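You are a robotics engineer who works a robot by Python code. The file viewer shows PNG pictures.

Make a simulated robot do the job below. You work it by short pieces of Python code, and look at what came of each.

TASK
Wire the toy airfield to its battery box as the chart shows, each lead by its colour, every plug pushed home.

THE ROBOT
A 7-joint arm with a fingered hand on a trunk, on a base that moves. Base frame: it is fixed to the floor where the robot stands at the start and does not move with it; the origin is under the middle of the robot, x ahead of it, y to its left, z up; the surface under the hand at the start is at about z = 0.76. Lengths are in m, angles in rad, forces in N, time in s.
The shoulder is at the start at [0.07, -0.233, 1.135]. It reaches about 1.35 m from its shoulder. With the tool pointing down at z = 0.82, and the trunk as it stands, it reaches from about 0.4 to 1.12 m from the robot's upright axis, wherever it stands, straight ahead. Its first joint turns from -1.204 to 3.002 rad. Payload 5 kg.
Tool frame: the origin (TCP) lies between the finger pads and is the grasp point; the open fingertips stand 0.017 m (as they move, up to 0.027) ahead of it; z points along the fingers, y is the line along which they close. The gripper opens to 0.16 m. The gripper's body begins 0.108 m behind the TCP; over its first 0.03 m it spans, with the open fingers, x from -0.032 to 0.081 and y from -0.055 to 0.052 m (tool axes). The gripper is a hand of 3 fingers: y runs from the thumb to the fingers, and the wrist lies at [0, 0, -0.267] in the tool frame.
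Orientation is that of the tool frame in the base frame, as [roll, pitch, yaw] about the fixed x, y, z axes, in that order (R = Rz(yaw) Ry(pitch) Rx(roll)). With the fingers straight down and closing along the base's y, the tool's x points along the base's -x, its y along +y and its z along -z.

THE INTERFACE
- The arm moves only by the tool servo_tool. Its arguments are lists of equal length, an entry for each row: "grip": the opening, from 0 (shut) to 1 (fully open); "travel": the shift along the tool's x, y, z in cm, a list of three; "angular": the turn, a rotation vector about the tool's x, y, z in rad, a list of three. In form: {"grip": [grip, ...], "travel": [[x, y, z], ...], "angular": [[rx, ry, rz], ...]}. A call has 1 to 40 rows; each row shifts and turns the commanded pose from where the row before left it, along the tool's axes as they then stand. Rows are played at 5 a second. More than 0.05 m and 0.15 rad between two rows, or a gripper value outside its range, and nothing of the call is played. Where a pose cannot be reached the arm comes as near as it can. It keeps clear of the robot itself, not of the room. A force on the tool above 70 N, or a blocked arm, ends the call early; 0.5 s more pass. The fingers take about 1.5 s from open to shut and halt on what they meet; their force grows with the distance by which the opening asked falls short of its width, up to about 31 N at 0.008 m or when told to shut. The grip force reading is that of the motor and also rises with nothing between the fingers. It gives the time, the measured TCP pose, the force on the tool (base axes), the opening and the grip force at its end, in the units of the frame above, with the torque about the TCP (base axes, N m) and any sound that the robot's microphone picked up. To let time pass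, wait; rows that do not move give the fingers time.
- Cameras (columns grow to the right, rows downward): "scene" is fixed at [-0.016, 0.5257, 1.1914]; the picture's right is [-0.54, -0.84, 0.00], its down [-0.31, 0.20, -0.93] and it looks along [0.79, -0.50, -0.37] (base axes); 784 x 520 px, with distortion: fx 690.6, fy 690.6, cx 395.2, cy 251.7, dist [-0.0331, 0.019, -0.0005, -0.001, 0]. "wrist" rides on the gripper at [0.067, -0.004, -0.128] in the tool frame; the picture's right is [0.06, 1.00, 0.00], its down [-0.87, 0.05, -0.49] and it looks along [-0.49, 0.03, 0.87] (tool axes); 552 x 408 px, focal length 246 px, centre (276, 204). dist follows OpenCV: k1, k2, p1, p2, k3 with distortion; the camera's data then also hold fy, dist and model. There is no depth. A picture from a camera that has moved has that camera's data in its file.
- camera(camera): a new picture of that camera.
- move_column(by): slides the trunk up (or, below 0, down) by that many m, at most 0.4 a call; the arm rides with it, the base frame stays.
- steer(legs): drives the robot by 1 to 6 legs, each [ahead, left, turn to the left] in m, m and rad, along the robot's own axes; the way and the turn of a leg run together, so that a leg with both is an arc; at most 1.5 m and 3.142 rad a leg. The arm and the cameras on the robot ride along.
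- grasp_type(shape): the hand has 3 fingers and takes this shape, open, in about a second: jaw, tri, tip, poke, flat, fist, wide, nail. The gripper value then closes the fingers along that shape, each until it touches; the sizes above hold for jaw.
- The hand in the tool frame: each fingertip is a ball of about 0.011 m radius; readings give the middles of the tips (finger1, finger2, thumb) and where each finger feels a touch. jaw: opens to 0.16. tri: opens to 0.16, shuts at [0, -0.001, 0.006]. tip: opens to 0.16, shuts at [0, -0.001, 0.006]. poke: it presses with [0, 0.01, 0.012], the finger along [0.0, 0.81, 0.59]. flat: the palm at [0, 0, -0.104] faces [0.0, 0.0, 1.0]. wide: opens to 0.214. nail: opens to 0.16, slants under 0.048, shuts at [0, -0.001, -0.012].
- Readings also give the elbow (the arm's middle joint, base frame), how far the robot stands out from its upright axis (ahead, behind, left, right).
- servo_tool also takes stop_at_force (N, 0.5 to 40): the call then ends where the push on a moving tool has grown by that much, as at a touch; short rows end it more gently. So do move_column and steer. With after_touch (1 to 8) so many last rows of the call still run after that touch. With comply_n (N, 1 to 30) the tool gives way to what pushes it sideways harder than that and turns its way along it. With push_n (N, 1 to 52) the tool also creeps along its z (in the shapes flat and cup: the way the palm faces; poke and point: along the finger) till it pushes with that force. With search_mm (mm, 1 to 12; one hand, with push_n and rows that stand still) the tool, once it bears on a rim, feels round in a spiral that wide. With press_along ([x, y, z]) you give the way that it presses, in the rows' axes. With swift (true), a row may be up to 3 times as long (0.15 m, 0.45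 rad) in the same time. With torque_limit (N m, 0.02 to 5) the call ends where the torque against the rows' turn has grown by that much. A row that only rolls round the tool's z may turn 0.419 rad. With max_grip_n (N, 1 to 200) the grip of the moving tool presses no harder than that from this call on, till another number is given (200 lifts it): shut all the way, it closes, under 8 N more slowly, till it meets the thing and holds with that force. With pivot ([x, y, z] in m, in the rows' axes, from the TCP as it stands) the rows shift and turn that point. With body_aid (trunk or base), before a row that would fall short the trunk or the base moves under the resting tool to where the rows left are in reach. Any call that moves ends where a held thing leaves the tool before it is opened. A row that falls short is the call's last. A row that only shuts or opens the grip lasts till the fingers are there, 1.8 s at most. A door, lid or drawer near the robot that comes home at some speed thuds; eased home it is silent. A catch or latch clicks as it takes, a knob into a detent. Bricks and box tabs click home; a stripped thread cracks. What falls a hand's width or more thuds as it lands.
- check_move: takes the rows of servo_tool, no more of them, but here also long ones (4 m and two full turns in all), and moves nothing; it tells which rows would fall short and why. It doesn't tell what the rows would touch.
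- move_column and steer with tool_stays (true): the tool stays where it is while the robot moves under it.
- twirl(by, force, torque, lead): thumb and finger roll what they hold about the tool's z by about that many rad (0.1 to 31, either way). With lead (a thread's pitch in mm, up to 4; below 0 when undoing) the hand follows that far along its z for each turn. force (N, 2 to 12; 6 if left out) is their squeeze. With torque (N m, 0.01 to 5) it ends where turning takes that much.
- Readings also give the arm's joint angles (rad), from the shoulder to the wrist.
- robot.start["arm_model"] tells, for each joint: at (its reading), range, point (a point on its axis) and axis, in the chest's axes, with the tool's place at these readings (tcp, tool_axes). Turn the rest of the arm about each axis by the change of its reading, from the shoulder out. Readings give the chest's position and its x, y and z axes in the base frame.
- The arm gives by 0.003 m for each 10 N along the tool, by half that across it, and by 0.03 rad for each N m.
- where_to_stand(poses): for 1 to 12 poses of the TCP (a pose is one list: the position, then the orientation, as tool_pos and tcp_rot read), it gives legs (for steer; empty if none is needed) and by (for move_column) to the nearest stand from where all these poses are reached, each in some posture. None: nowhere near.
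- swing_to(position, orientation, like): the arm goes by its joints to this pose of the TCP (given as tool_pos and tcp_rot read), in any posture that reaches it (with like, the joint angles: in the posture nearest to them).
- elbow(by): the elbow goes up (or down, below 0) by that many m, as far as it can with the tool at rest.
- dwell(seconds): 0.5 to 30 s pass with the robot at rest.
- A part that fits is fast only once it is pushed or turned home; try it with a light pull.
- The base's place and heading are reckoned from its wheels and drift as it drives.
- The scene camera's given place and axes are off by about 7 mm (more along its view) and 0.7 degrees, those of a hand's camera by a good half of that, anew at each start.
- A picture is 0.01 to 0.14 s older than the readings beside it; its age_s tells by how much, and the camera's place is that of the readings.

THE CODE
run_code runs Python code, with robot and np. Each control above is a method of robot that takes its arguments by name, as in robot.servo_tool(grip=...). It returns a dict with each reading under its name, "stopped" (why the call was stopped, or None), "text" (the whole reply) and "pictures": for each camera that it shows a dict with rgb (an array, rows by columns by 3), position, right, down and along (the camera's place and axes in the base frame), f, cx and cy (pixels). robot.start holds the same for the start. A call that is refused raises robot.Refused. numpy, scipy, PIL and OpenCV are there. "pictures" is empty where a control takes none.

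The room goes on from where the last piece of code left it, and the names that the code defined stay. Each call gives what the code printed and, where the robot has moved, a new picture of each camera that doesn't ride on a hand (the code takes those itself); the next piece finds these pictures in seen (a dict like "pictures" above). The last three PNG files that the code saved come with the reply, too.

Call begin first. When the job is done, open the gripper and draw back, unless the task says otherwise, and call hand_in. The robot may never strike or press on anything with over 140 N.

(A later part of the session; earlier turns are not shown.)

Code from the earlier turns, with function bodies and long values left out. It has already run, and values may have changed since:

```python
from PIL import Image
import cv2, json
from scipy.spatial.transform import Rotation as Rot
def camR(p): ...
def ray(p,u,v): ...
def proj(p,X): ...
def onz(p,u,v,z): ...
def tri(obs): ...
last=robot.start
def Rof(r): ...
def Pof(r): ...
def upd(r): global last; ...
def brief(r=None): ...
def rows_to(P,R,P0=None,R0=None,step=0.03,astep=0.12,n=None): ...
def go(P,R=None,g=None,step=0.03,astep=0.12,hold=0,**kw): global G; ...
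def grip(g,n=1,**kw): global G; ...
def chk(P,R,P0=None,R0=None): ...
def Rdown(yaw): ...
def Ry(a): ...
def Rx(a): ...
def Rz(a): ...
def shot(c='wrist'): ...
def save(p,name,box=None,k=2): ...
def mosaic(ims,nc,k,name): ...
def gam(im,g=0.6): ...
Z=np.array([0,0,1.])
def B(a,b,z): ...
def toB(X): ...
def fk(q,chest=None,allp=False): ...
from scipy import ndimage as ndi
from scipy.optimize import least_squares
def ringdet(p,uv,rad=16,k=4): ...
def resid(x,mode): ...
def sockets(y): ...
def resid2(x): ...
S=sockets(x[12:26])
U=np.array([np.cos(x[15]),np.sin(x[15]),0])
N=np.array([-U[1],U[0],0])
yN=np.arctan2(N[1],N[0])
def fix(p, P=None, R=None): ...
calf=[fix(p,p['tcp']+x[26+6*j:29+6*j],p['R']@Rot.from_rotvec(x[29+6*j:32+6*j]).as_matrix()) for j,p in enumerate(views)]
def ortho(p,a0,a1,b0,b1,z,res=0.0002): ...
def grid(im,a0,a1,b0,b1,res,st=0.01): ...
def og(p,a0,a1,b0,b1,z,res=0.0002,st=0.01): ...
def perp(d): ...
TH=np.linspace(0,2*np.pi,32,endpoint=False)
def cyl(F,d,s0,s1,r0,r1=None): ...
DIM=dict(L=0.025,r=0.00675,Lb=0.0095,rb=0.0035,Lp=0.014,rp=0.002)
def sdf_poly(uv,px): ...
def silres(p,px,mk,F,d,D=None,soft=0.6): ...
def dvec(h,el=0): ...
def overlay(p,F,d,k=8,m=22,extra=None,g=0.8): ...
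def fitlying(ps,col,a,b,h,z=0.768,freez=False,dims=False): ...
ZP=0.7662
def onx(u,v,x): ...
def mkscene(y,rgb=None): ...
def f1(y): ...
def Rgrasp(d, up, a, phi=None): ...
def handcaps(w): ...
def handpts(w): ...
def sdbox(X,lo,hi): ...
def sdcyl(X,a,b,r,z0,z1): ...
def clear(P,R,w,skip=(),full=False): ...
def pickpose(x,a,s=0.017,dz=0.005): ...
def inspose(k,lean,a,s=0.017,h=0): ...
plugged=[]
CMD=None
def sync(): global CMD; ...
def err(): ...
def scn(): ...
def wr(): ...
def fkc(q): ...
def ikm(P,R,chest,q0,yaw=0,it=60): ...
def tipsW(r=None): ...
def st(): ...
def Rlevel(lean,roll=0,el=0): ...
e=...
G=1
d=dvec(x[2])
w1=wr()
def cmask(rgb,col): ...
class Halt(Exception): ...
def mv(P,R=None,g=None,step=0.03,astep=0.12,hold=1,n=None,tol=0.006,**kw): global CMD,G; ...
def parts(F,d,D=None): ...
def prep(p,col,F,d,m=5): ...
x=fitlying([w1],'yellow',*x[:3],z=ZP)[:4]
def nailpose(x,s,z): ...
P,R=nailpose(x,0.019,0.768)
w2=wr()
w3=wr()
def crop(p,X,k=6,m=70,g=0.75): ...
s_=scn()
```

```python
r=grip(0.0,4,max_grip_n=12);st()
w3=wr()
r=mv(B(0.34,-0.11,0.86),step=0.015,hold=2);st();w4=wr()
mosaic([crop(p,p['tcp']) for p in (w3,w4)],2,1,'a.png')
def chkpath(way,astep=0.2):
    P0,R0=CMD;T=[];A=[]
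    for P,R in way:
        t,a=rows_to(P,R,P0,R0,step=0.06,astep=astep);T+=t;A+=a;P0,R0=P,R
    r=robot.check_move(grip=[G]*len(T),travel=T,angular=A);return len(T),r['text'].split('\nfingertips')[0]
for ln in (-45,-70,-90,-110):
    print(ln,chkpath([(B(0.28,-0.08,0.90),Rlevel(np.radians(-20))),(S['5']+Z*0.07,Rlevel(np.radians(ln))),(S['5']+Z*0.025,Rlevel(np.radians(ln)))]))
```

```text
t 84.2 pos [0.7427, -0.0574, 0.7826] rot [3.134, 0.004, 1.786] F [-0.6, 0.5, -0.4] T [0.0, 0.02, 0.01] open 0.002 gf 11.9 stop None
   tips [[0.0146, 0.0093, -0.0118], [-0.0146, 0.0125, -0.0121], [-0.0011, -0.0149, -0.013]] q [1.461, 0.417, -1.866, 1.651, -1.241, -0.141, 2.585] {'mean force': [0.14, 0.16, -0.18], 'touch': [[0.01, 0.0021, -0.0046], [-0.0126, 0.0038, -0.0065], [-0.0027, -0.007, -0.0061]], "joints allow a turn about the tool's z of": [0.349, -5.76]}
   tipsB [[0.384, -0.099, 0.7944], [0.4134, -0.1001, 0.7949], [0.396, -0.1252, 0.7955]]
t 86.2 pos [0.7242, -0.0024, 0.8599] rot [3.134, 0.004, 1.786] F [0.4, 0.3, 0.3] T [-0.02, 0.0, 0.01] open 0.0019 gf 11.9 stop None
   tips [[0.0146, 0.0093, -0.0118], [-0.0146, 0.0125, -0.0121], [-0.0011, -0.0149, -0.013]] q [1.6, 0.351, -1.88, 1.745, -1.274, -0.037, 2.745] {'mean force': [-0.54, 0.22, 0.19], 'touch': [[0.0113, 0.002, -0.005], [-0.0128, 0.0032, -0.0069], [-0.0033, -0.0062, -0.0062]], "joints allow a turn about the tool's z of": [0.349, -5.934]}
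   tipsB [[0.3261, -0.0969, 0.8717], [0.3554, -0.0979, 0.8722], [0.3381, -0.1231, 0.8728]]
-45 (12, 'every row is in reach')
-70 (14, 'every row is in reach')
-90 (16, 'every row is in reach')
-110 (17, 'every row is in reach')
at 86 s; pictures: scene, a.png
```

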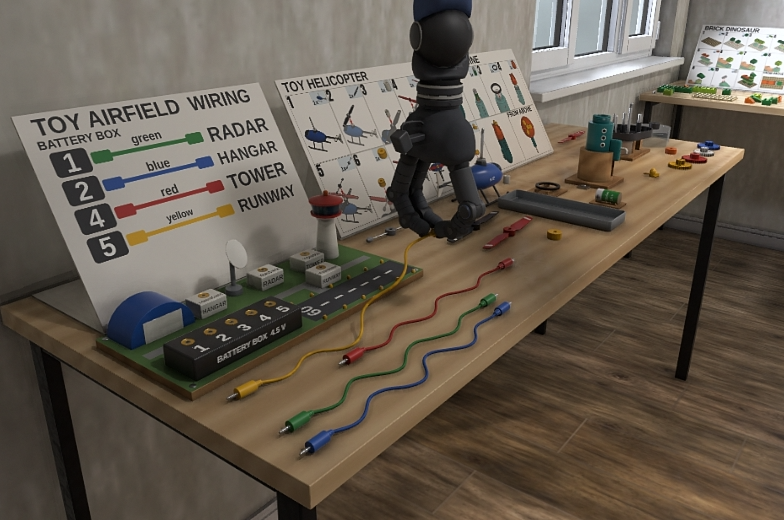

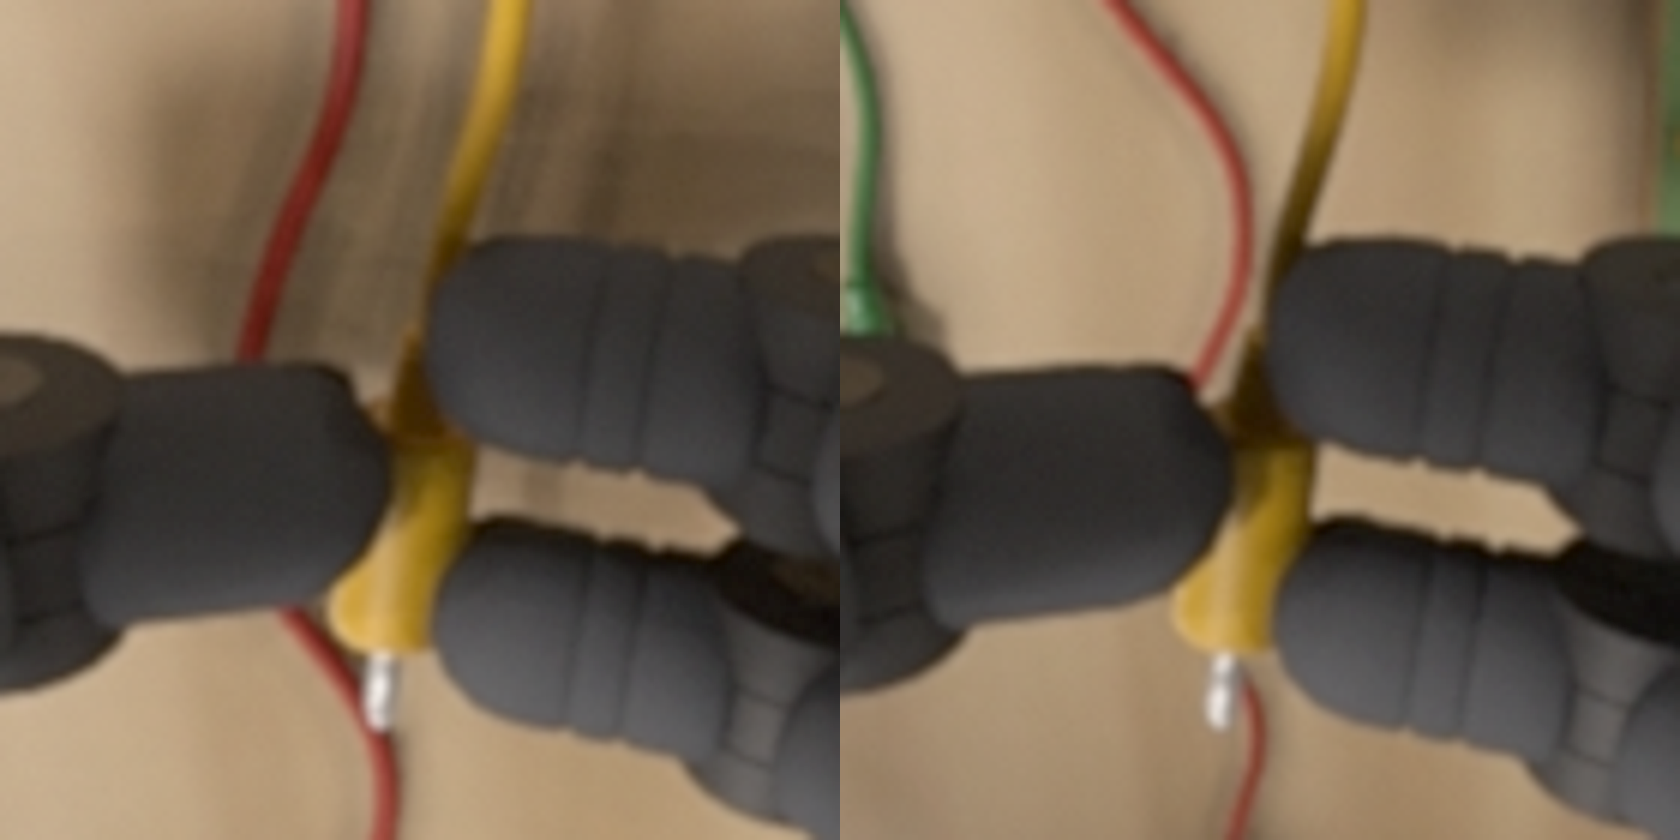

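```python
print(chkpath([(B(0.33,-0.10,0.89),Rlevel(np.radians(-45)))]))
r=mv(B(0.33,-0.10,0.89),Rlevel(np.radians(-45)),astep=0.1,hold=3);st();err();print(last['elbow'],last['chest position'])
w5=wr();s5=scn();save(w5,'w.png')
mosaic([crop(w5,w5['tcp']),crop(s5,w5['tcp'],12,35)],2,1,'a.png')
```

```text
(9, 'every row is in reach')
t 90.3 pos [0.7309, 0.0098, 0.8899] rot [-1.691, -1.565, -0.31] F [0.4, 0.4, 0.0] T [-0.01, 0.02, -0.03] open 0.0019 gf 12.1 stop None
   tips [[0.0146, 0.0093, -0.0118], [-0.0146, 0.0125, -0.0121], [-0.0011, -0.0149, -0.013]] q [0.805, 0.866, -1.518, 1.85, 0.255, 0.25, 2.517] {'mean force': [0.8, -0.25, 0.55], 'touch': [[0.0092, 0.0023, -0.004], [-0.0135, 0.0046, -0.0059], [-0.0028, -0.007, -0.0054]], "joints allow a turn about the tool's z of": [0.524, -5.76]}
   tipsB [[0.3451, -0.0993, 0.9045], [0.3475, -0.0974, 0.8752], [0.3287, -0.1172, 0.8889]]
   meas-cmd mm (a,b,z) [ 0.2  2.5 -0.1] rot [-0.0063 -0.0007  0.0058]
[0.355, -0.6343, 1.0757] [0.0043, -0.0064, 1.3461]
at 90 s; pictures: scene, w.png, a.png
```

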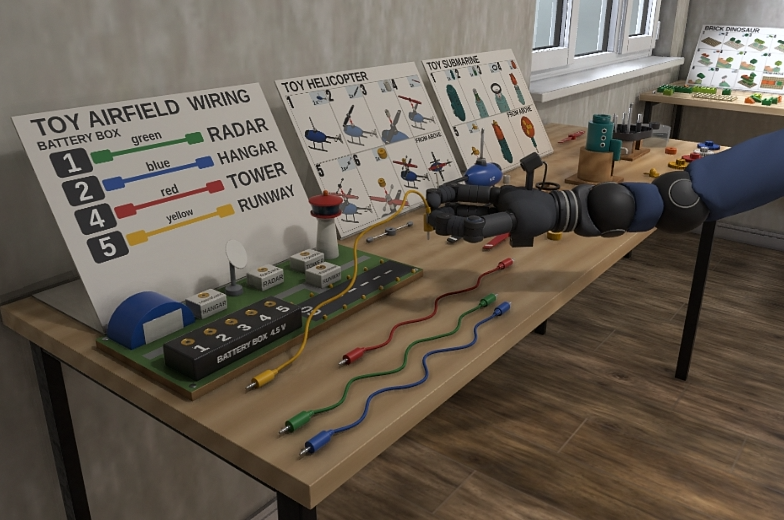

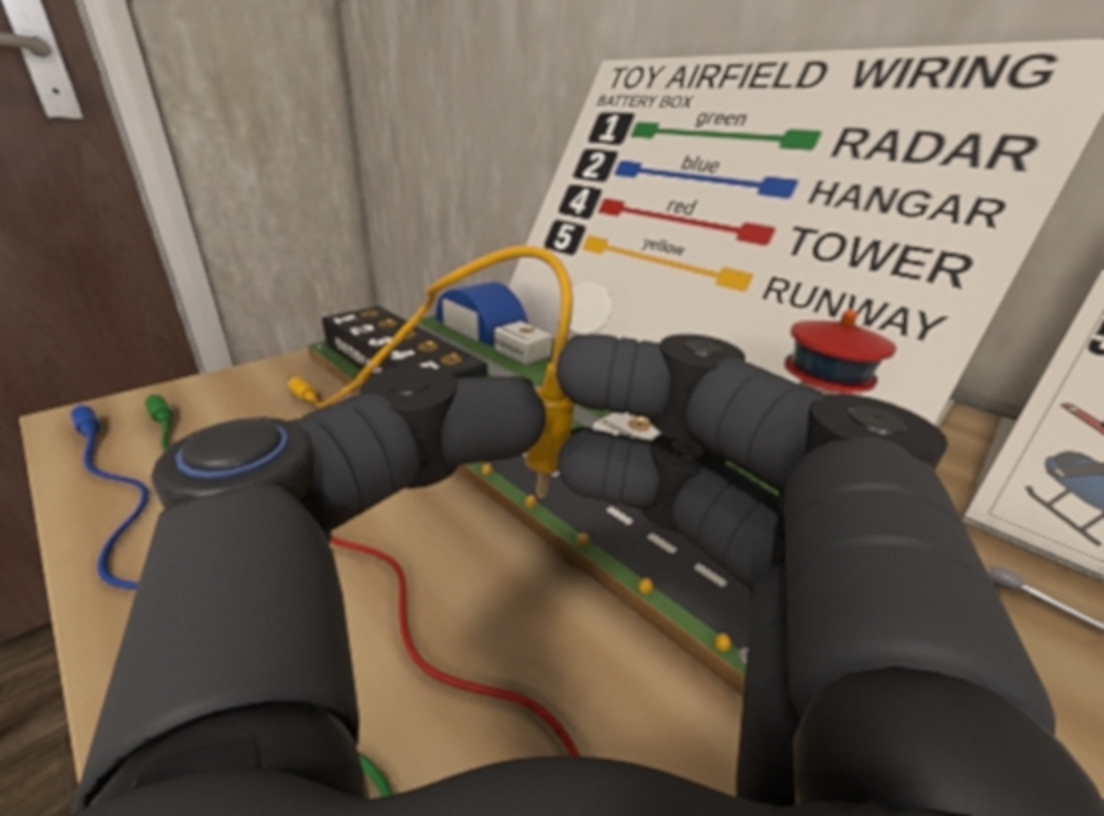

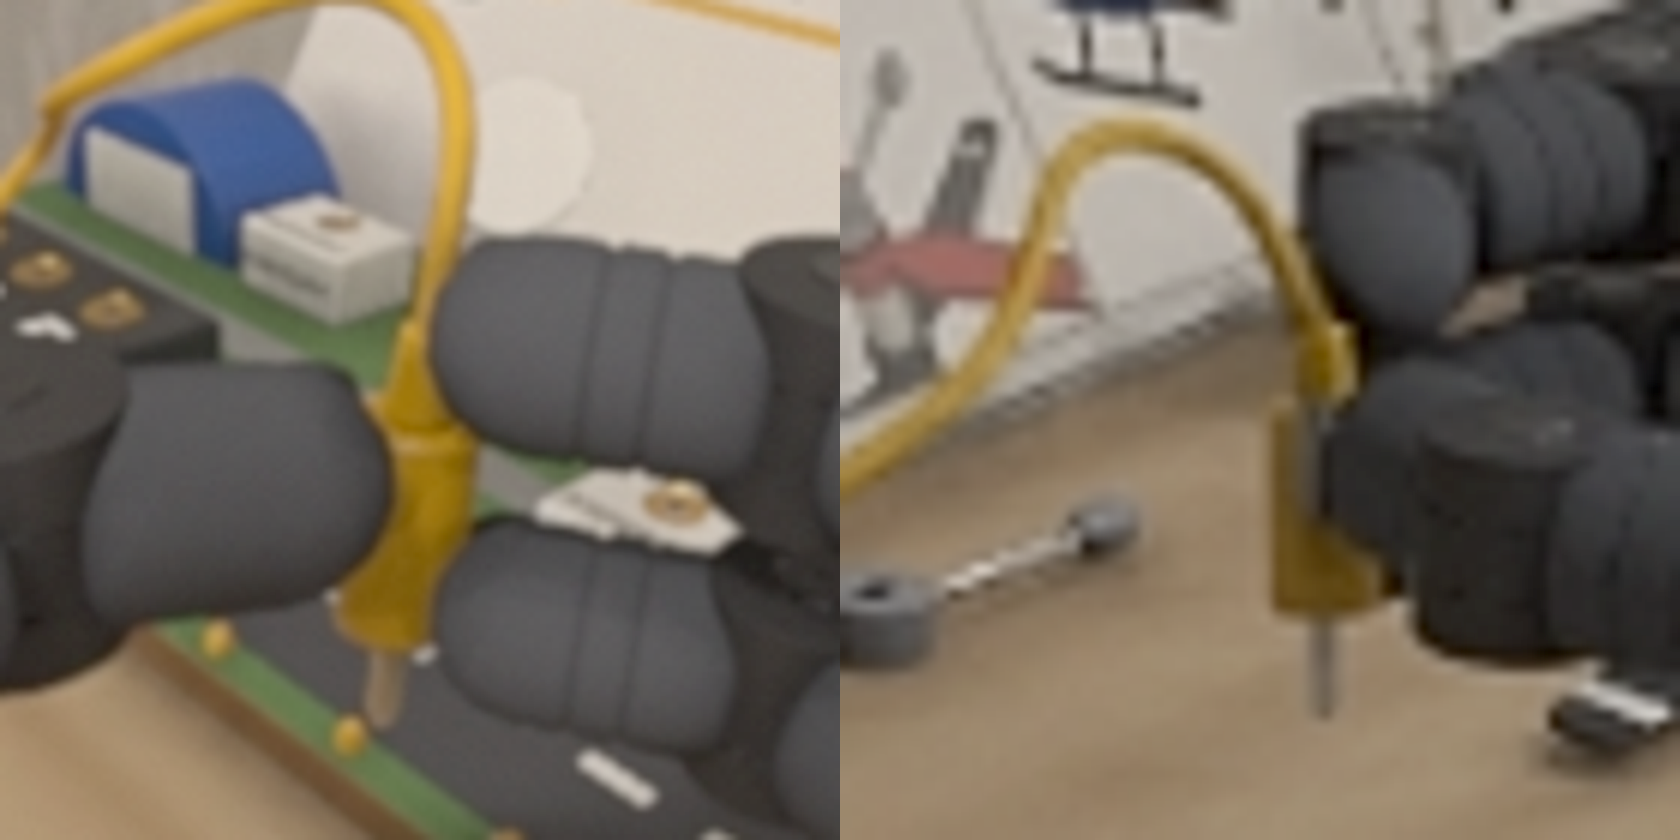

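```python
def uncrop(p,X,k,m,u,v):
    c=proj(p,X);x0,y0=int(c[0])-m,int(c[1])-m
    return (u+.5)/k-.5+x0,(v+.5)/k-.5+y0
T5=w5['tcp'];R5=w5['R']
tipc,e1=tri([(w5,*uncrop(w5,T5,6,70,382,709)),(s5,*uncrop(s5,T5,12,35,484,698))])
boot,e2=tri([(w5,*uncrop(w5,T5,6,70,424,335)),(s5,*uncrop(s5,T5,12,35,488,328))])
tt=R5.T@(tipc-T5);bt=R5.T@(boot-T5);print(tt,e1,bt,e2,np.linalg.norm(tt-bt))
dH=(tt-bt)/np.linalg.norm(tt-bt);FH=tt-dH*0.012;print(dH,FH)
def show(ps,FH,dH,name='a.png',P=None,R=None,extra=None):
    w=ps[0];P=w['tcp'] if P is None else P;R=w['R'] if R is None else R
    mosaic([overlay(p,P+R@FH,R@dH,k=(8 if 'dist' not in p else 12),m=(48 if 'dist' not in p else 32),extra=extra) for p in ps],2,1,name)
show([w5,s5],FH,dH)
```

```text
[-0.0319 -0.003  -0.0065] [0. 0.] [ 0.0126 -0.0013 -0.0061] [0.0001 0.0001] 0.04449385403813414
[-0.9992 -0.0378 -0.0098] [-0.0199 -0.0025 -0.0064]
at 90 s; pictures: a.png
```

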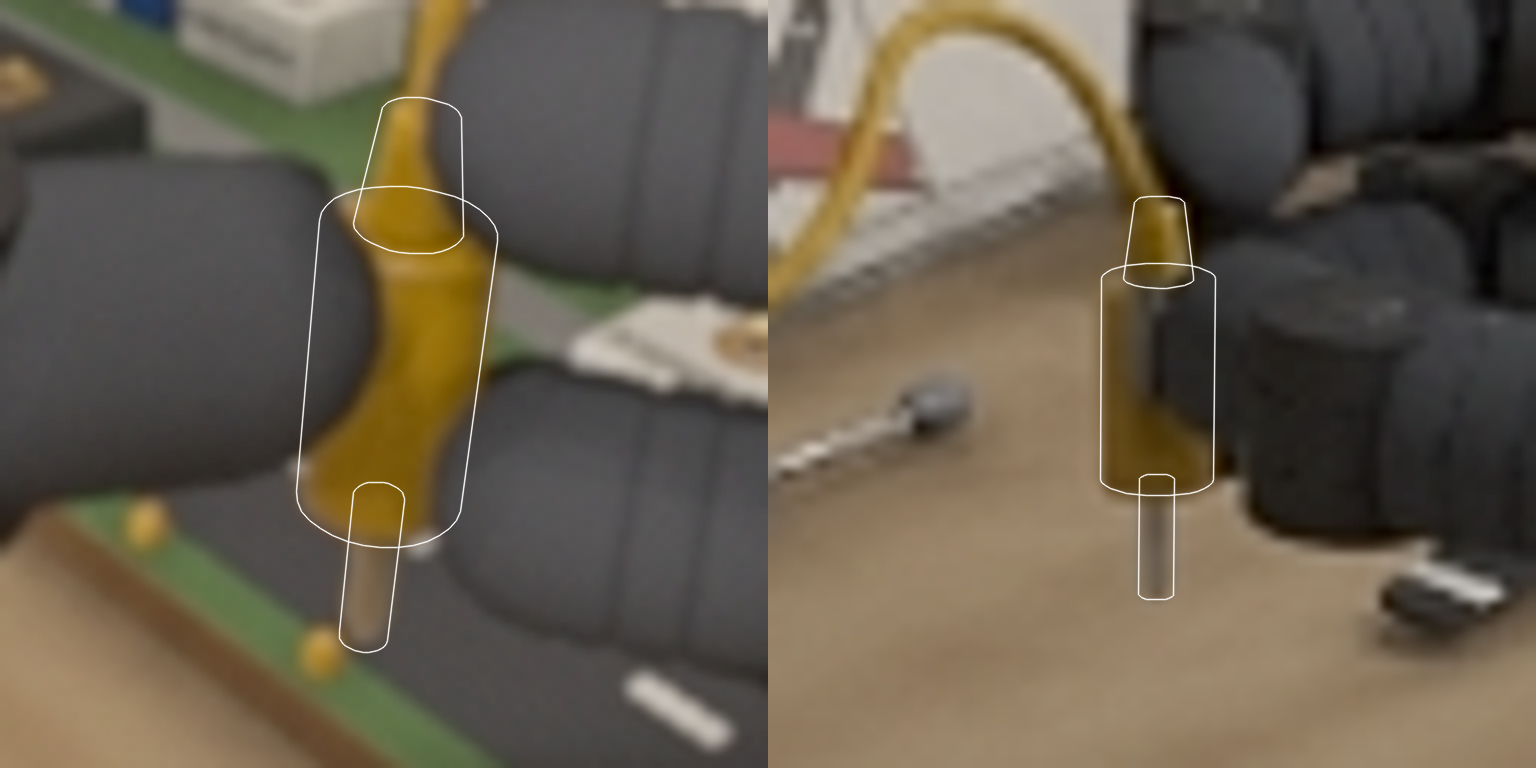

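```python
def alignR(R,dH):
    v=R@dH;ax=np.cross(v,-Z);s=np.linalg.norm(ax)
    return Rot.from_rotvec(ax/s*np.arcsin(s)).as_matrix()@R if s>1e-9 else R
def lvlpose(k,lean,h):
    # h: height of the pin tip over the socket
    R=alignR(Rlevel(np.radians(lean)),dH);return S[k]+Z*(h+0.014)-R@FH,R
K='RUNWAY';LN=-75
P,R=lvlpose(K,LN,0.03)
print(chkpath([(P,R),(P-Z*0.04,R)]))
mv(P,R,step=0.015,astep=0.08);err()
P,R=lvlpose(K,LN,0.006)
mv(P,R,step=0.006,hold=3);st();err();print(last['elbow'])
w5=wr();s5=scn();save(w5,'w.png')
show([w5,s5],FH,dH,extra=[S[K],S[K]+Z*0.006])
```

```text
(4, 'every row is in reach')
   meas-cmd mm (a,b,z) [-0.1  0.3 -1.1] rot [0.0001 0.0008 0.0005]
t 94.9 pos [0.8536, 0.1176, 0.8338] rot [1.301, -1.534, 2.459] F [0.8, 0.6, 0.3] T [0.01, 0.01, 0.02] open 0.0014 gf 11.8 stop None
   tips [[0.0146, 0.0093, -0.0118], [-0.0146, 0.0125, -0.0121], [-0.0011, -0.0149, -0.013]] q [0.656, 0.489, -1.428, 1.621, 0.581, -0.199, 2.283] {'mean force': [-0.2, -0.16, 0.27], 'touch': [[0.01, 0.0019, -0.0047], [-0.0129, 0.0047, -0.0059], [-0.0027, -0.0071, -0.0067]], "joints allow a turn about the tool's z of": [1.396, -5.76]}
   tipsB [[0.2843, 0.0461, 0.8486], [0.2883, 0.0471, 0.8195], [0.2617, 0.039, 0.832]]
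   meas-cmd mm (a,b,z) [ 0.   2.9 -0.4] rot [-0.0049 -0.0002  0.0023]
[0.3912, -0.4634, 0.9509]
at 95 s; pictures: scene, w.png, a.png
```

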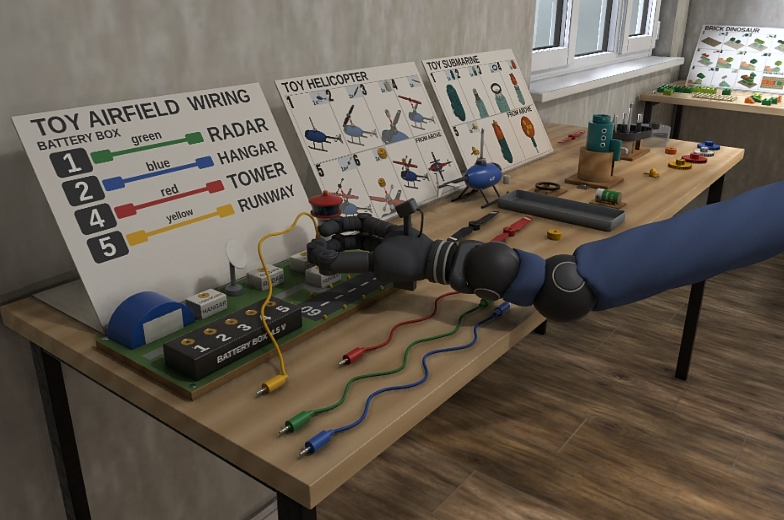

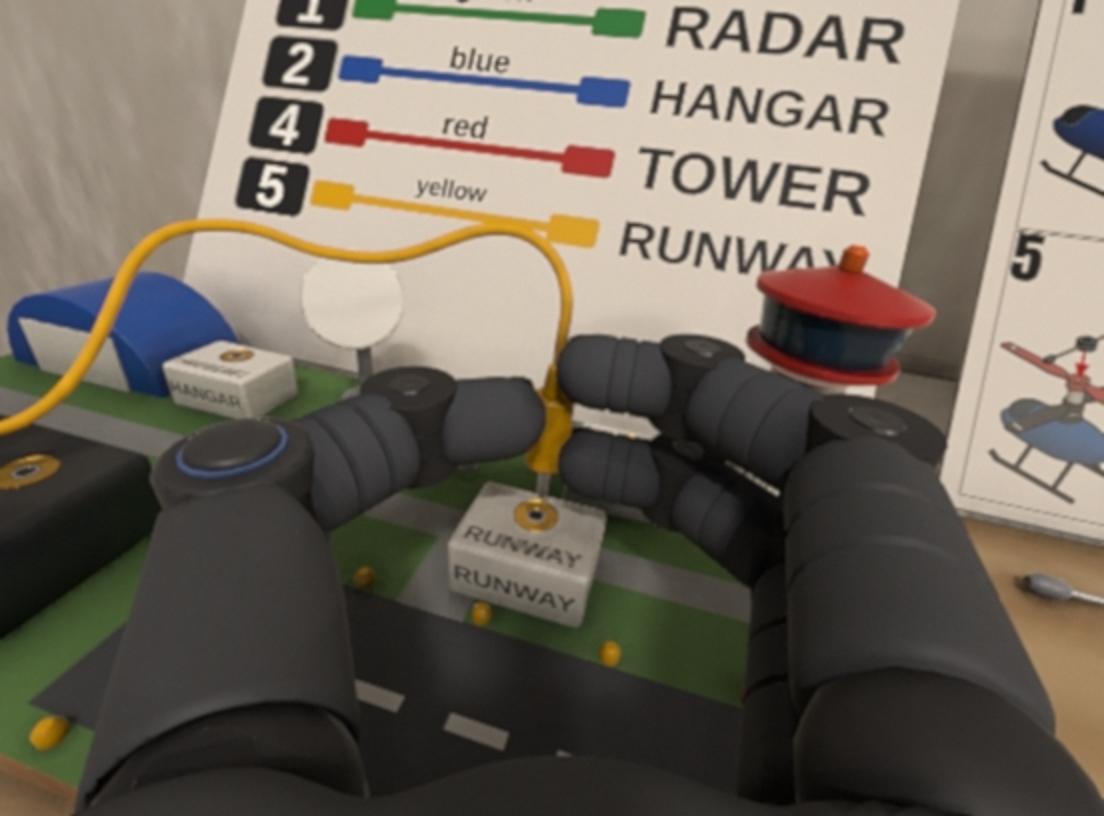

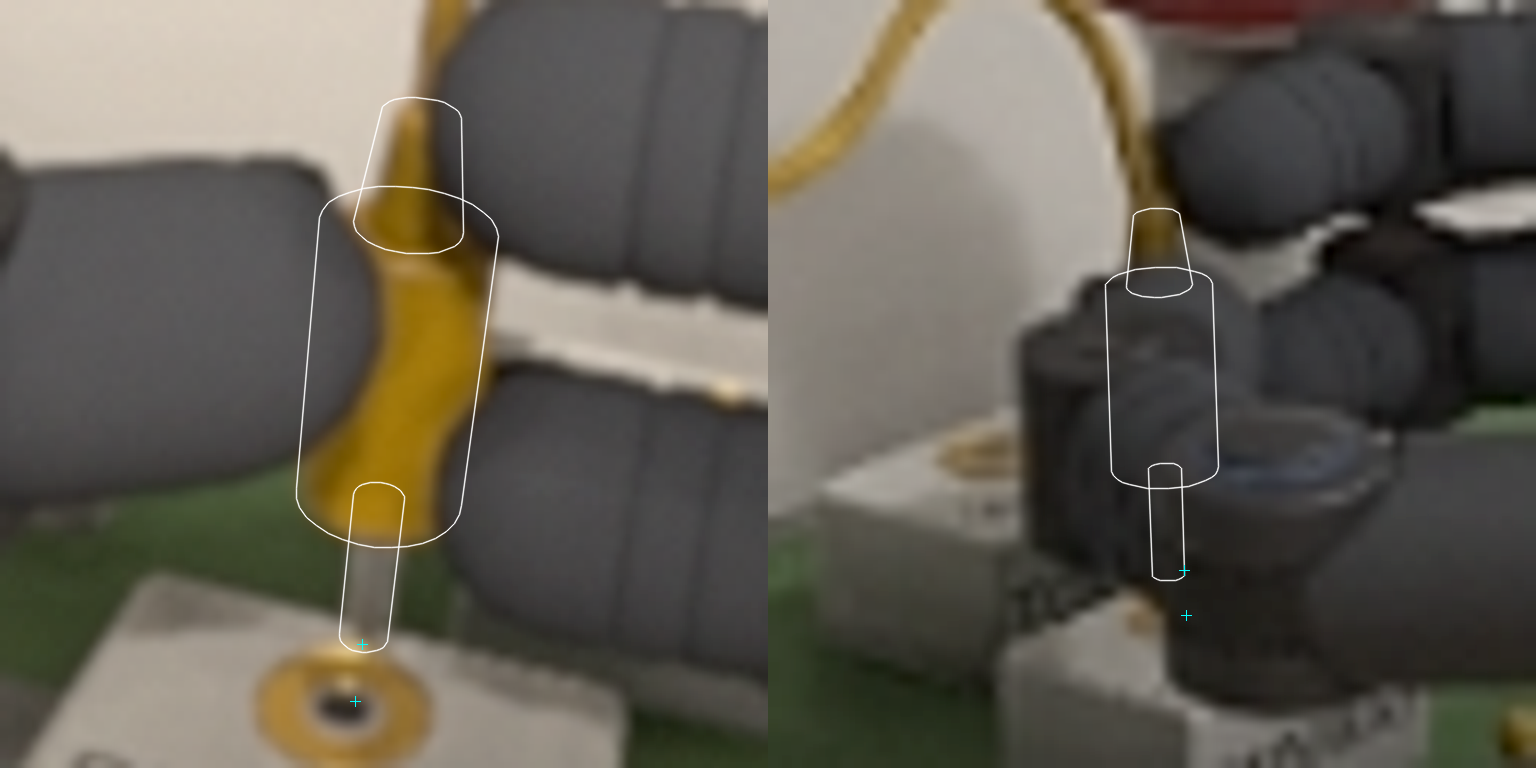

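```python
def blobdet(p,uv,r_px,k=4,tol=None):
    H,W=p['rgb'].shape[:2];m=int(r_px*1.6+6);u,v=int(round(uv[0])),int(round(uv[1]))
    if u<r_px+1 or v<r_px+1 or u>W-r_px-2 or v>H-r_px-2: return None
    x0,y0=max(0,u-m),max(0,v-m)
    im=cv2.resize(p['rgb'][y0:v+m+1,x0:u+m+1].astype(np.float32),None,fx=k,fy=k,interpolation=cv2.INTER_CUBIC)
    c=im[...,0]-im[...,2];sat=c/(im[...,0]+10)
    mk=(sat>0.36)&(im[...,0]>im[...,1]*1.08)&(c>22)&(im[...,1]>im[...,0]*0.5)
    mk=ndi.binary_closing(mk,iterations=3);L,n=ndi.label(mk);best=None
    for i in range(1,n+1):
        ys,xs=np.nonzero(L==i)
        if len(xs)<3*k*k: continue
        h=cv2.convexHull(np.stack([xs,ys],1).astype(np.int32));M=cv2.moments(h)
        if M['m00']==0: continue
        cc=(np.array([M['m10'],M['m01']])/M['m00']+.5)/k-.5+[x0,y0];d=np.linalg.norm(cc-uv)
        if d<(tol or 6) and (best is None or d<best[0]): best=(d,cc,M['m00']/k/k)
    return best
LM={}
for i,a in enumerate([0.184,0.2245,0.265,0.3055,0.346,0.386]):
    for j,b in enumerate([-0.043,0.019]):
        X=B(a,b,0.7745);o=[]
        for p in calf:
            uv=proj(p,X);dd=np.linalg.norm(X-p['position']);bb=blobdet(p,uv,0.003/dd*246,tol=4)
            if bb is not None and bb[2]<4*(0.003/dd*246)**2*2.5: o.append((p,*bb[1]))
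        while len(o)>=3:
            Y,e=tri(o)
            if e.max()<0.0006: break
            o.pop(int(e.argmax()))
        if len(o)>=3: LM[f'L{i}{j}']=Y;print(i,j,len(o),toB(Y),e.max().round(4))
def expect_area(p,X,r,ring):
    if ring: uv=proj(p,X+r*np.stack([np.cos(TH),np.sin(TH),0*TH],1));return cv2.contourArea(uv.astype(np.float32))
    v=X-p['position'];zc=v@p['along'];return np.pi*(r/zc*246)**2*np.linalg.norm(v)/zc
def locate(w,skip=(),verbose=True,name=None,manual=None):
    ob_=[]
    for k,X in list(S.items())+list(LM.items()):
        if k in skip or k in plugged or (X-w['position'])@w['along']<0.03: continue
        ring=k in S;r=(0.0078 if len(k)==1 else 0.0068) if ring else 0.003
        uv=proj(w,X)
        if not(0<uv[0]<552 and 0<uv[1]<408): continue
        A=expect_area(w,X,r,ring);bb=blobdet(w,uv,np.sqrt(A/np.pi)*(1.4 if ring else 1))
        if bb is not None and (0.8 if ring else 0.55)<bb[2]/A<(1.4 if ring else 1.6): ob_.append((k,X,bb[1],0.25 if ring else 0.45,bb[2]/A))
    for k,X,uv in (manual or []): ob_.append((k,X,np.array(uv),0.3,1))
    def mk(y): return fix(w,w['tcp']+y[:3],w['R']@Rot.from_rotvec(y[3:]).as_matrix())
    def f(y):
        q=mk(y);return np.concatenate([(proj(q,X)-uv)/sg for k,X,uv,sg,_ in ob_]+[y[:3]/0.0012,y[3:]/0.002])
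    so=least_squares(f,np.zeros(6),x_scale=0.001,loss='soft_l1',f_scale=1.5);q=mk(so.x)
    if verbose: print('   locate d(a,b,z)mm',np.round(np.array([so.x[:3]@U,so.x[:3]@N,so.x[2]])*1000,1),'rot',so.x[3:].round(4),[(k,round(ar,2),(proj(q,X)-uv).round(1).tolist()) for k,X,uv,sg,ar in ob_])
    return q
def aim(w,k):
    t=w['tcp']+w['R']@(FH+dH*0.014)-S[k];d=w['R']@dH
    print('   tip-socket (a,b,z) mm',np.round(np.array([t@U,t@N,t[2]])*1000,1),'tilt',np.round([d@U,d@N],3));return t
q=locate(w5);aim(w5,K);aim(q,K)
r=upd(robot.dwell(seconds=1));err();w6=wr();q=locate(w6);aim(w6,K);aim(q,K)
```

```text
0 0 9 [ 0.1845 -0.0423  0.7746] 0.0003
0 1 10 [0.1846 0.0194 0.774 ] 0.0003
1 0 5 [ 0.2244 -0.0425  0.775 ] 0.0004
1 1 9 [0.2248 0.0193 0.774 ] 0.0005
2 0 5 [ 0.2644 -0.0424  0.7751] 0.0005
2 1 7 [0.2649 0.0195 0.7741] 0.0004
3 0 4 [ 0.3045 -0.0423  0.775 ] 0.0002
3 1 5 [0.305  0.0194 0.7741] 0.0004
4 1 5 [0.3449 0.0193 0.7744] 0.0003
5 1 4 [0.3848 0.0193 0.7742] 0.0005
   locate d(a,b,z)mm [1.  0.1 1.1] rot [-0.0007 -0.0008  0.0004] [('RUNWAY', 1.23, [-0.1, -0.1]), ('L00', np.float64(1.19), [-0.2, -0.5]), ('L11', np.float64(1.24), [0.2, 0.8]), ('L21', np.float64(1.39), [0.2, 0.4]), ('L31', np.float64(1.26), [0.2, -0.1])]
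   tip-socket (a,b,z) mm [-0.5  2.3  4.9] tilt [-0.002 -0.   ]
   tip-socket (a,b,z) mm [0.6 2.4 6. ] tilt [-0.002 -0.001]
   meas-cmd mm (a,b,z) [ 0.   2.9 -0.3] rot [ 0.0001 -0.0002  0.0023]
   locate d(a,b,z)mm [1.2 0.3 1. ] rot [-0.0016 -0.0008  0.0008] [('RUNWAY', 1.23, [0.0, -0.1]), ('L00', np.float64(1.2), [-0.2, -0.8]), ('L11', np.float64(1.26), [0.1, 0.7]), ('L21', np.float64(1.38), [0.1, 0.4]), ('L31', np.float64(1.26), [0.1, 0.0])]
   tip-socket (a,b,z) mm [-0.5  2.2  5. ] tilt [-0.002 -0.   ]
   tip-socket (a,b,z) mm [0.6 2.5 6. ] tilt [-0.002 -0.001]
at 98 s; pictures: scene
```

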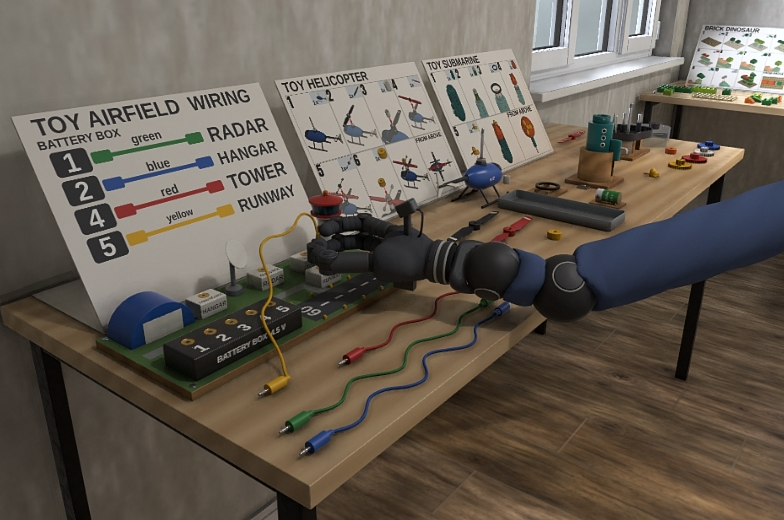

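```python
t=aim(q,K)
mv(CMD[0]-t+Z*0.002,step=0.002,hold=3);err();w6=wr();q=locate(w6);t=aim(q,K);s5=scn()
show([q,s5],FH,dH,extra=[S[K]])
```

```text
tip-socket (a,b,z) mm [0.6 2.5 6. ] tilt [-0.002 -0.001]
   meas-cmd mm (a,b,z) [1.  1.7 0.9] rot [-0.0019 -0.      0.0013]
   locate d(a,b,z)mm [ 0.   0.8 -0.2] rot [-0.0006 -0.0021  0.0011] [('TOWER', 0.86, [-0.1, 0.4]), ('RUNWAY', 1.27, [-0.2, -0.2]), ('L00', np.float64(1.21), [-0.2, -0.7]), ('L11', np.float64(1.11), [0.1, 1.1]), ('L21', np.float64(1.45), [0.5, 0.2]), ('L31', np.float64(1.23), [0.6, -0.1])]
   tip-socket (a,b,z) mm [-0.2  0.4  2. ] tilt [-0.001 -0.001]
at 100 s; pictures: scene, a.png
```

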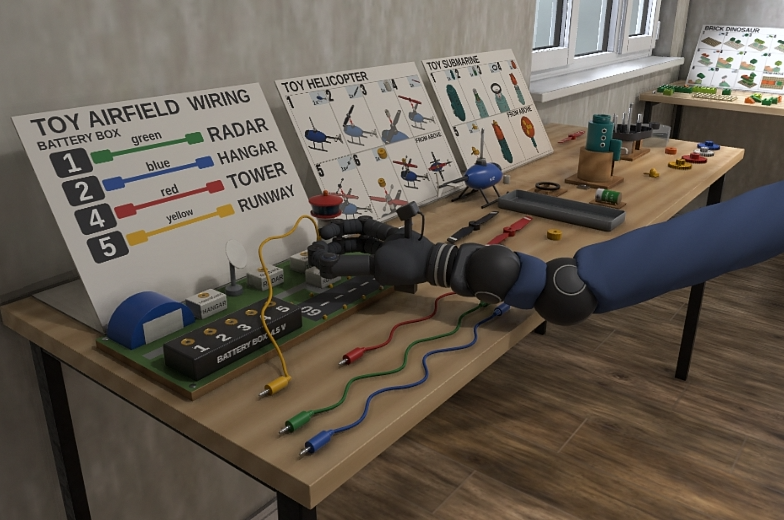

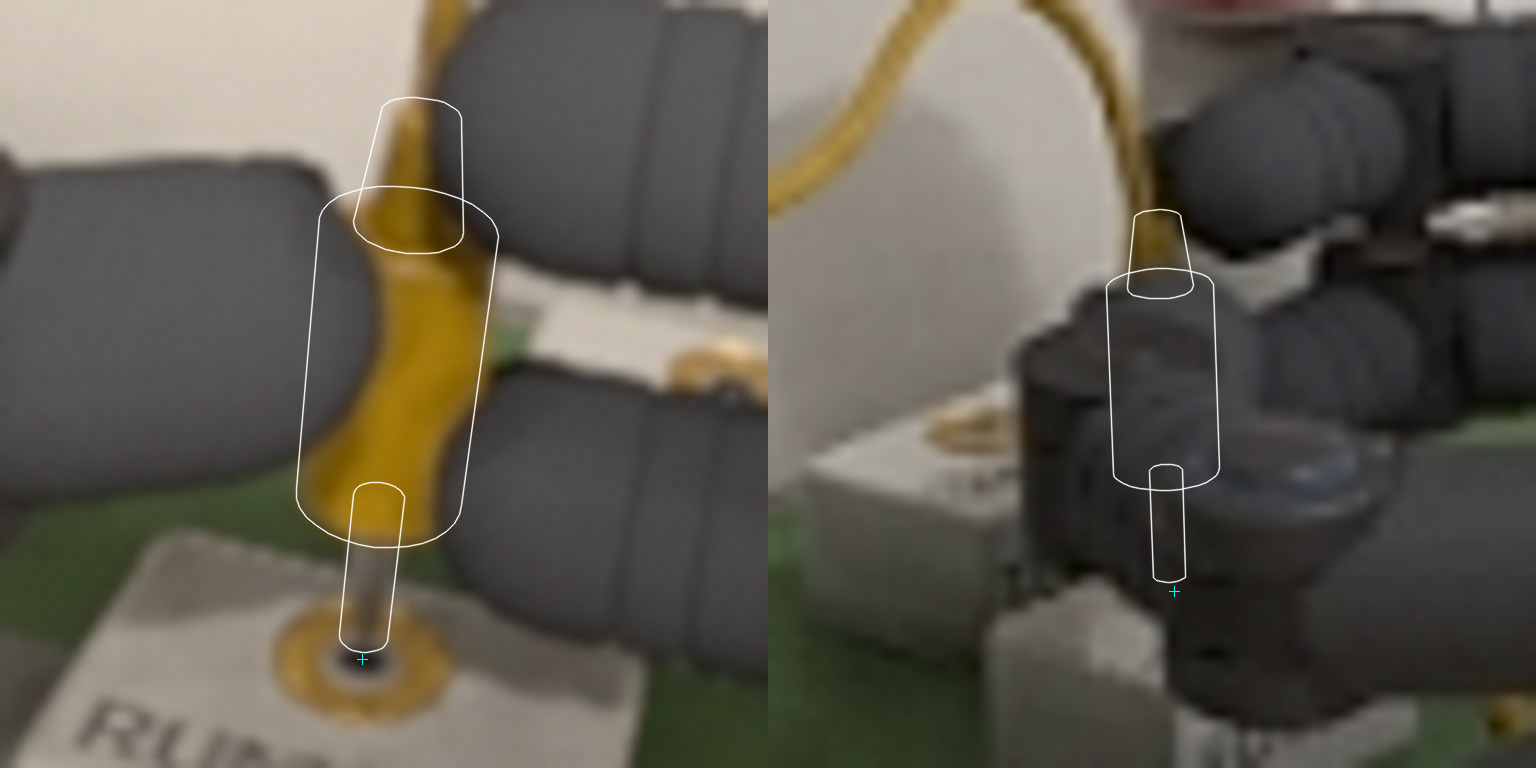

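```python
Pc=CMD[0]-t*[1,1,0]
r=mv(Pc-Z*0.012,step=0.001,hold=0,stop_at_force=3);st()
r=upd(robot.dwell(seconds=0.6));st()
w6=wr();q=locate(w6,skip=[K]);t=aim(q,K);s5=scn()
show([q,s5],FH,dH,extra=[S[K]])
```

```text
STOPPED stopped in row 8: the force on the tool changed by as much as was asked; the commanded pos
t 103.1 pos [0.8501, 0.1168, 0.8247] rot [1.344, -1.532, 2.419] F [-0.3, -0.4, 0.4] T [0.0, 0.0, 0.02] open 0.0013 gf 11.9 stop stopped in row 8: the force on the tool changed by as much as was asked; the commanded pose now lies on the row's line, as far along as the tool got
   tips [[0.0147, 0.009, -0.0114], [-0.0146, 0.0125, -0.0121], [-0.0011, -0.0149, -0.013]] q [0.654, 0.487, -1.44, 1.609, 0.593, -0.19, 2.286] {'touch': [[0.0098, 0.0025, -0.0023], [-0.0124, 0.0037, -0.0066], [-0.0033, -0.0055, -0.0058]], "joints allow a turn about the tool's z of": [1.396, -5.76], 'stopped in row 8': "the force on the tool changed by as much as was asked; the commanded pose now lies on the row's line, as far along as the tool got"}
   tipsB [[0.2834, 0.0428, 0.8396], [0.2879, 0.0436, 0.8105], [0.2612, 0.0354, 0.8229]]
t 103.7 pos [0.8503, 0.117, 0.825] rot [1.353, -1.533, 2.411] F [-1.6, -1.4, -0.6] T [-0.03, 0.01, -0.01] open 0.0013 gf 11.5 stop None
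   tips [[0.0147, 0.009, -0.0114], [-0.0146, 0.0125, -0.0121], [-0.0011, -0.0149, -0.013]] q [0.654, 0.487, -1.44, 1.609, 0.592, -0.19, 2.286] {'mean force': [-1.03, -0.73, 0.11], 'touch': [[0.0103, 0.0021, -0.0033], [-0.0133, 0.0034, -0.0065], [-0.0033, -0.0061, -0.0057]]}
   tipsB [[0.2833, 0.0431, 0.8399], [0.2878, 0.0439, 0.8108], [0.2611, 0.0357, 0.8232]]
   locate d(a,b,z)mm [ 1.3  0.1 -0.1] rot [-0.0004 -0.0015  0.001 ] [('TOWER', 1.36, [-0.2, 0.0]), ('L00', np.float64(1.19), [-0.3, -1.0]), ('L11', np.float64(1.18), [0.2, 1.1]), ('L21', np.float64(1.44), [0.3, 0.2]), ('L31', np.float64(1.23), [0.4, -0.1])]
   tip-socket (a,b,z) mm [ 0.1 -0.  -3.5] tilt [-0.001 -0.003]
at 104 s; pictures: scene, a.png
```

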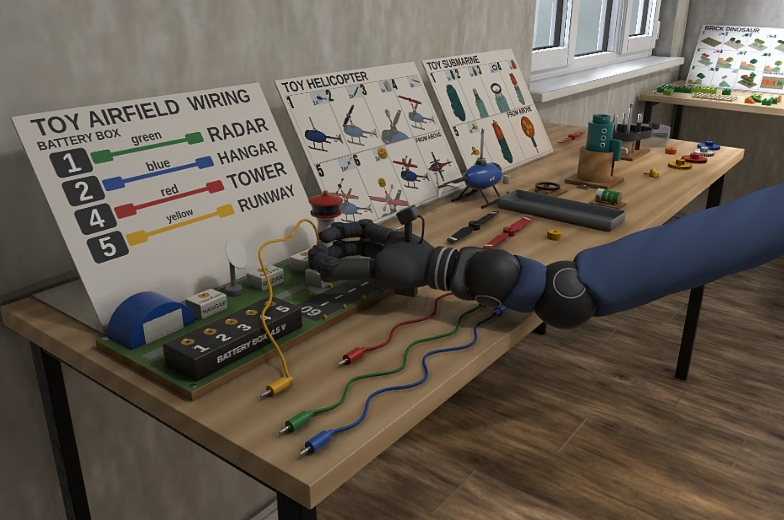

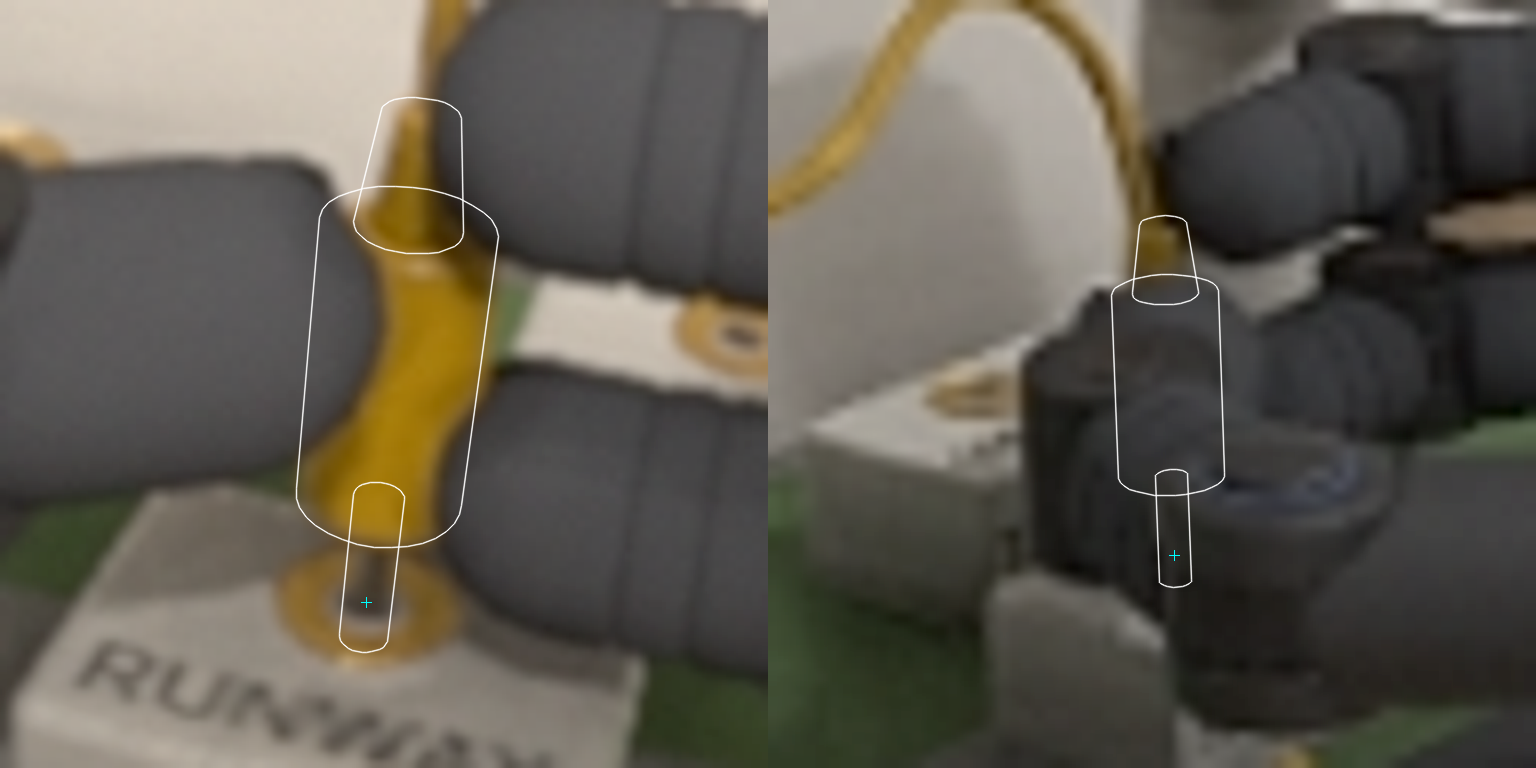

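```python
P1=CMD[0].copy()
for i in range(6):
    r=mv(CMD[0]-Z*0.001-(N*0.0004 if i==0 else 0),n=1,hold=3,stop_at_force=9)
    print(i,'z',r['tool_pos'][2],'F',r.get('mean force',r['wrist_force']),'T',r['ft_torque'],r.get('touch'),[ (k,v) for k,v in r.items() if 'sound' in k or 'hear' in k])
    if r['stopped'] or np.linalg.norm(r.get('mean force',r['wrist_force']))>7: break
print(r['text'])
w6=wr();q=locate(w6,skip=[K]);t=aim(q,K);s5=scn()
show([q,s5],FH,dH,extra=[S[K]])
```

```text
0 z 0.8247 F [-0.75, -0.27, 2.5] T [-0.01, 0.07, 0.0] [[0.0098, 0.0024, -0.0033], [-0.0132, 0.0041, -0.0058], [-0.0038, -0.0071, -0.0052]] []
1 z 0.8244 F [0.05, -0.89, 2.75] T [-0.04, 0.01, -0.01] [[0.0101, 0.0019, -0.0025], [-0.0133, 0.0043, -0.0062], [-0.0013, -0.0059, -0.0053]] []
2 z 0.8219 F [-0.43, -0.25, 2.43] T [-0.01, -0.01, 0.02] [[0.0107, 0.0018, -0.0026], [-0.0131, 0.0033, -0.0065], [-0.0033, -0.0069, -0.0048]] []
3 z 0.8221 F [-0.34, -1.21, 2.55] T [0.01, 0.04, 0.02] [[0.0096, 0.0017, -0.0031], [-0.0125, 0.0045, -0.006], [-0.0019, -0.0061, -0.0058]] []
4 z 0.8224 F [-0.07, -0.86, -1.5] T [-0.06, 0.01, -0.01] [[0.0108, 0.0026, -0.0035], [-0.0139, 0.0035, -0.006], [-0.0031, -0.0067, -0.0052]] []
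5 z 0.8229 F [0.2, -0.95, -2.5] T [-0.03, 0.01, -0.02] [[0.0102, 0.0019, -0.0036], [-0.0135, 0.0038, -0.0065], [-0.0022, -0.0064, -0.0063]] []
time_s: 109.8
tool_pos: [0.8495, 0.1168, 0.8229]
tcp_rot: [1.201, -1.531, 2.561]
wrist_force: [0.2, -0.2, -0.8]
mean force: [0.2, -0.95, -2.5]
ft_torque: [-0.03, 0.01, -0.02]
opening: 0.0018
gripper_force: 11.7
shape: nail
fingertips: [[0.0147, 0.009, -0.0114], [-0.0146, 0.0125, -0.0121], [-0.0011, -0.0149, -0.013]]
touch: [[0.0102, 0.0019, -0.0036], [-0.0135, 0.0038, -0.0065], [-0.0022, -0.0064, -0.0063]]
joint angles: [0.649, 0.48, -1.438, 1.593, 0.593, -0.176, 2.29]
elbow: [0.3848, -0.4629, 0.9461]
joints allow a turn about the tool's z of: [1.396, -5.76]
the forearm leant on something, up to 40 N
trunk travel left (down, up): [-0.744, 0.196]
robot x, y, heading: [0.0001, -0.0009, -0.002]
stands out: [0.872, 0.28, 0.28, 0.55]
chest position: [0.0007, -0.0043, 1.3537]
chest axes: [[1.0, -0.0001, -0.0004], [0.0001, 1.0, 0.0033], [0.0004, -0.0033, 1.0]]
hardest press of base, trunk or arm so far: 39 N
   locate d(a,b,z)mm [ 1.7 -0.6  1. ] rot [-0.0016  0.0005 -0.0004] [('TOWER', 0.87, [0.2, -0.3]), ('L00', np.float64(1.19), [0.1, -0.5]), ('L11', np.float64(1.04), [-0.4, 1.4]), ('L21', np.float64(1.38), [0.1, 0.5]), ('L31', np.float64(1.21), [-0.2, 0.1])]
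   tip-socket (a,b,z) mm [ 0.1 -0.9 -4.7] tilt [-0.002  0.006]
at 110 s; hardest press of base, trunk or arm so far: 39 N; pictures: scene, a.png
```

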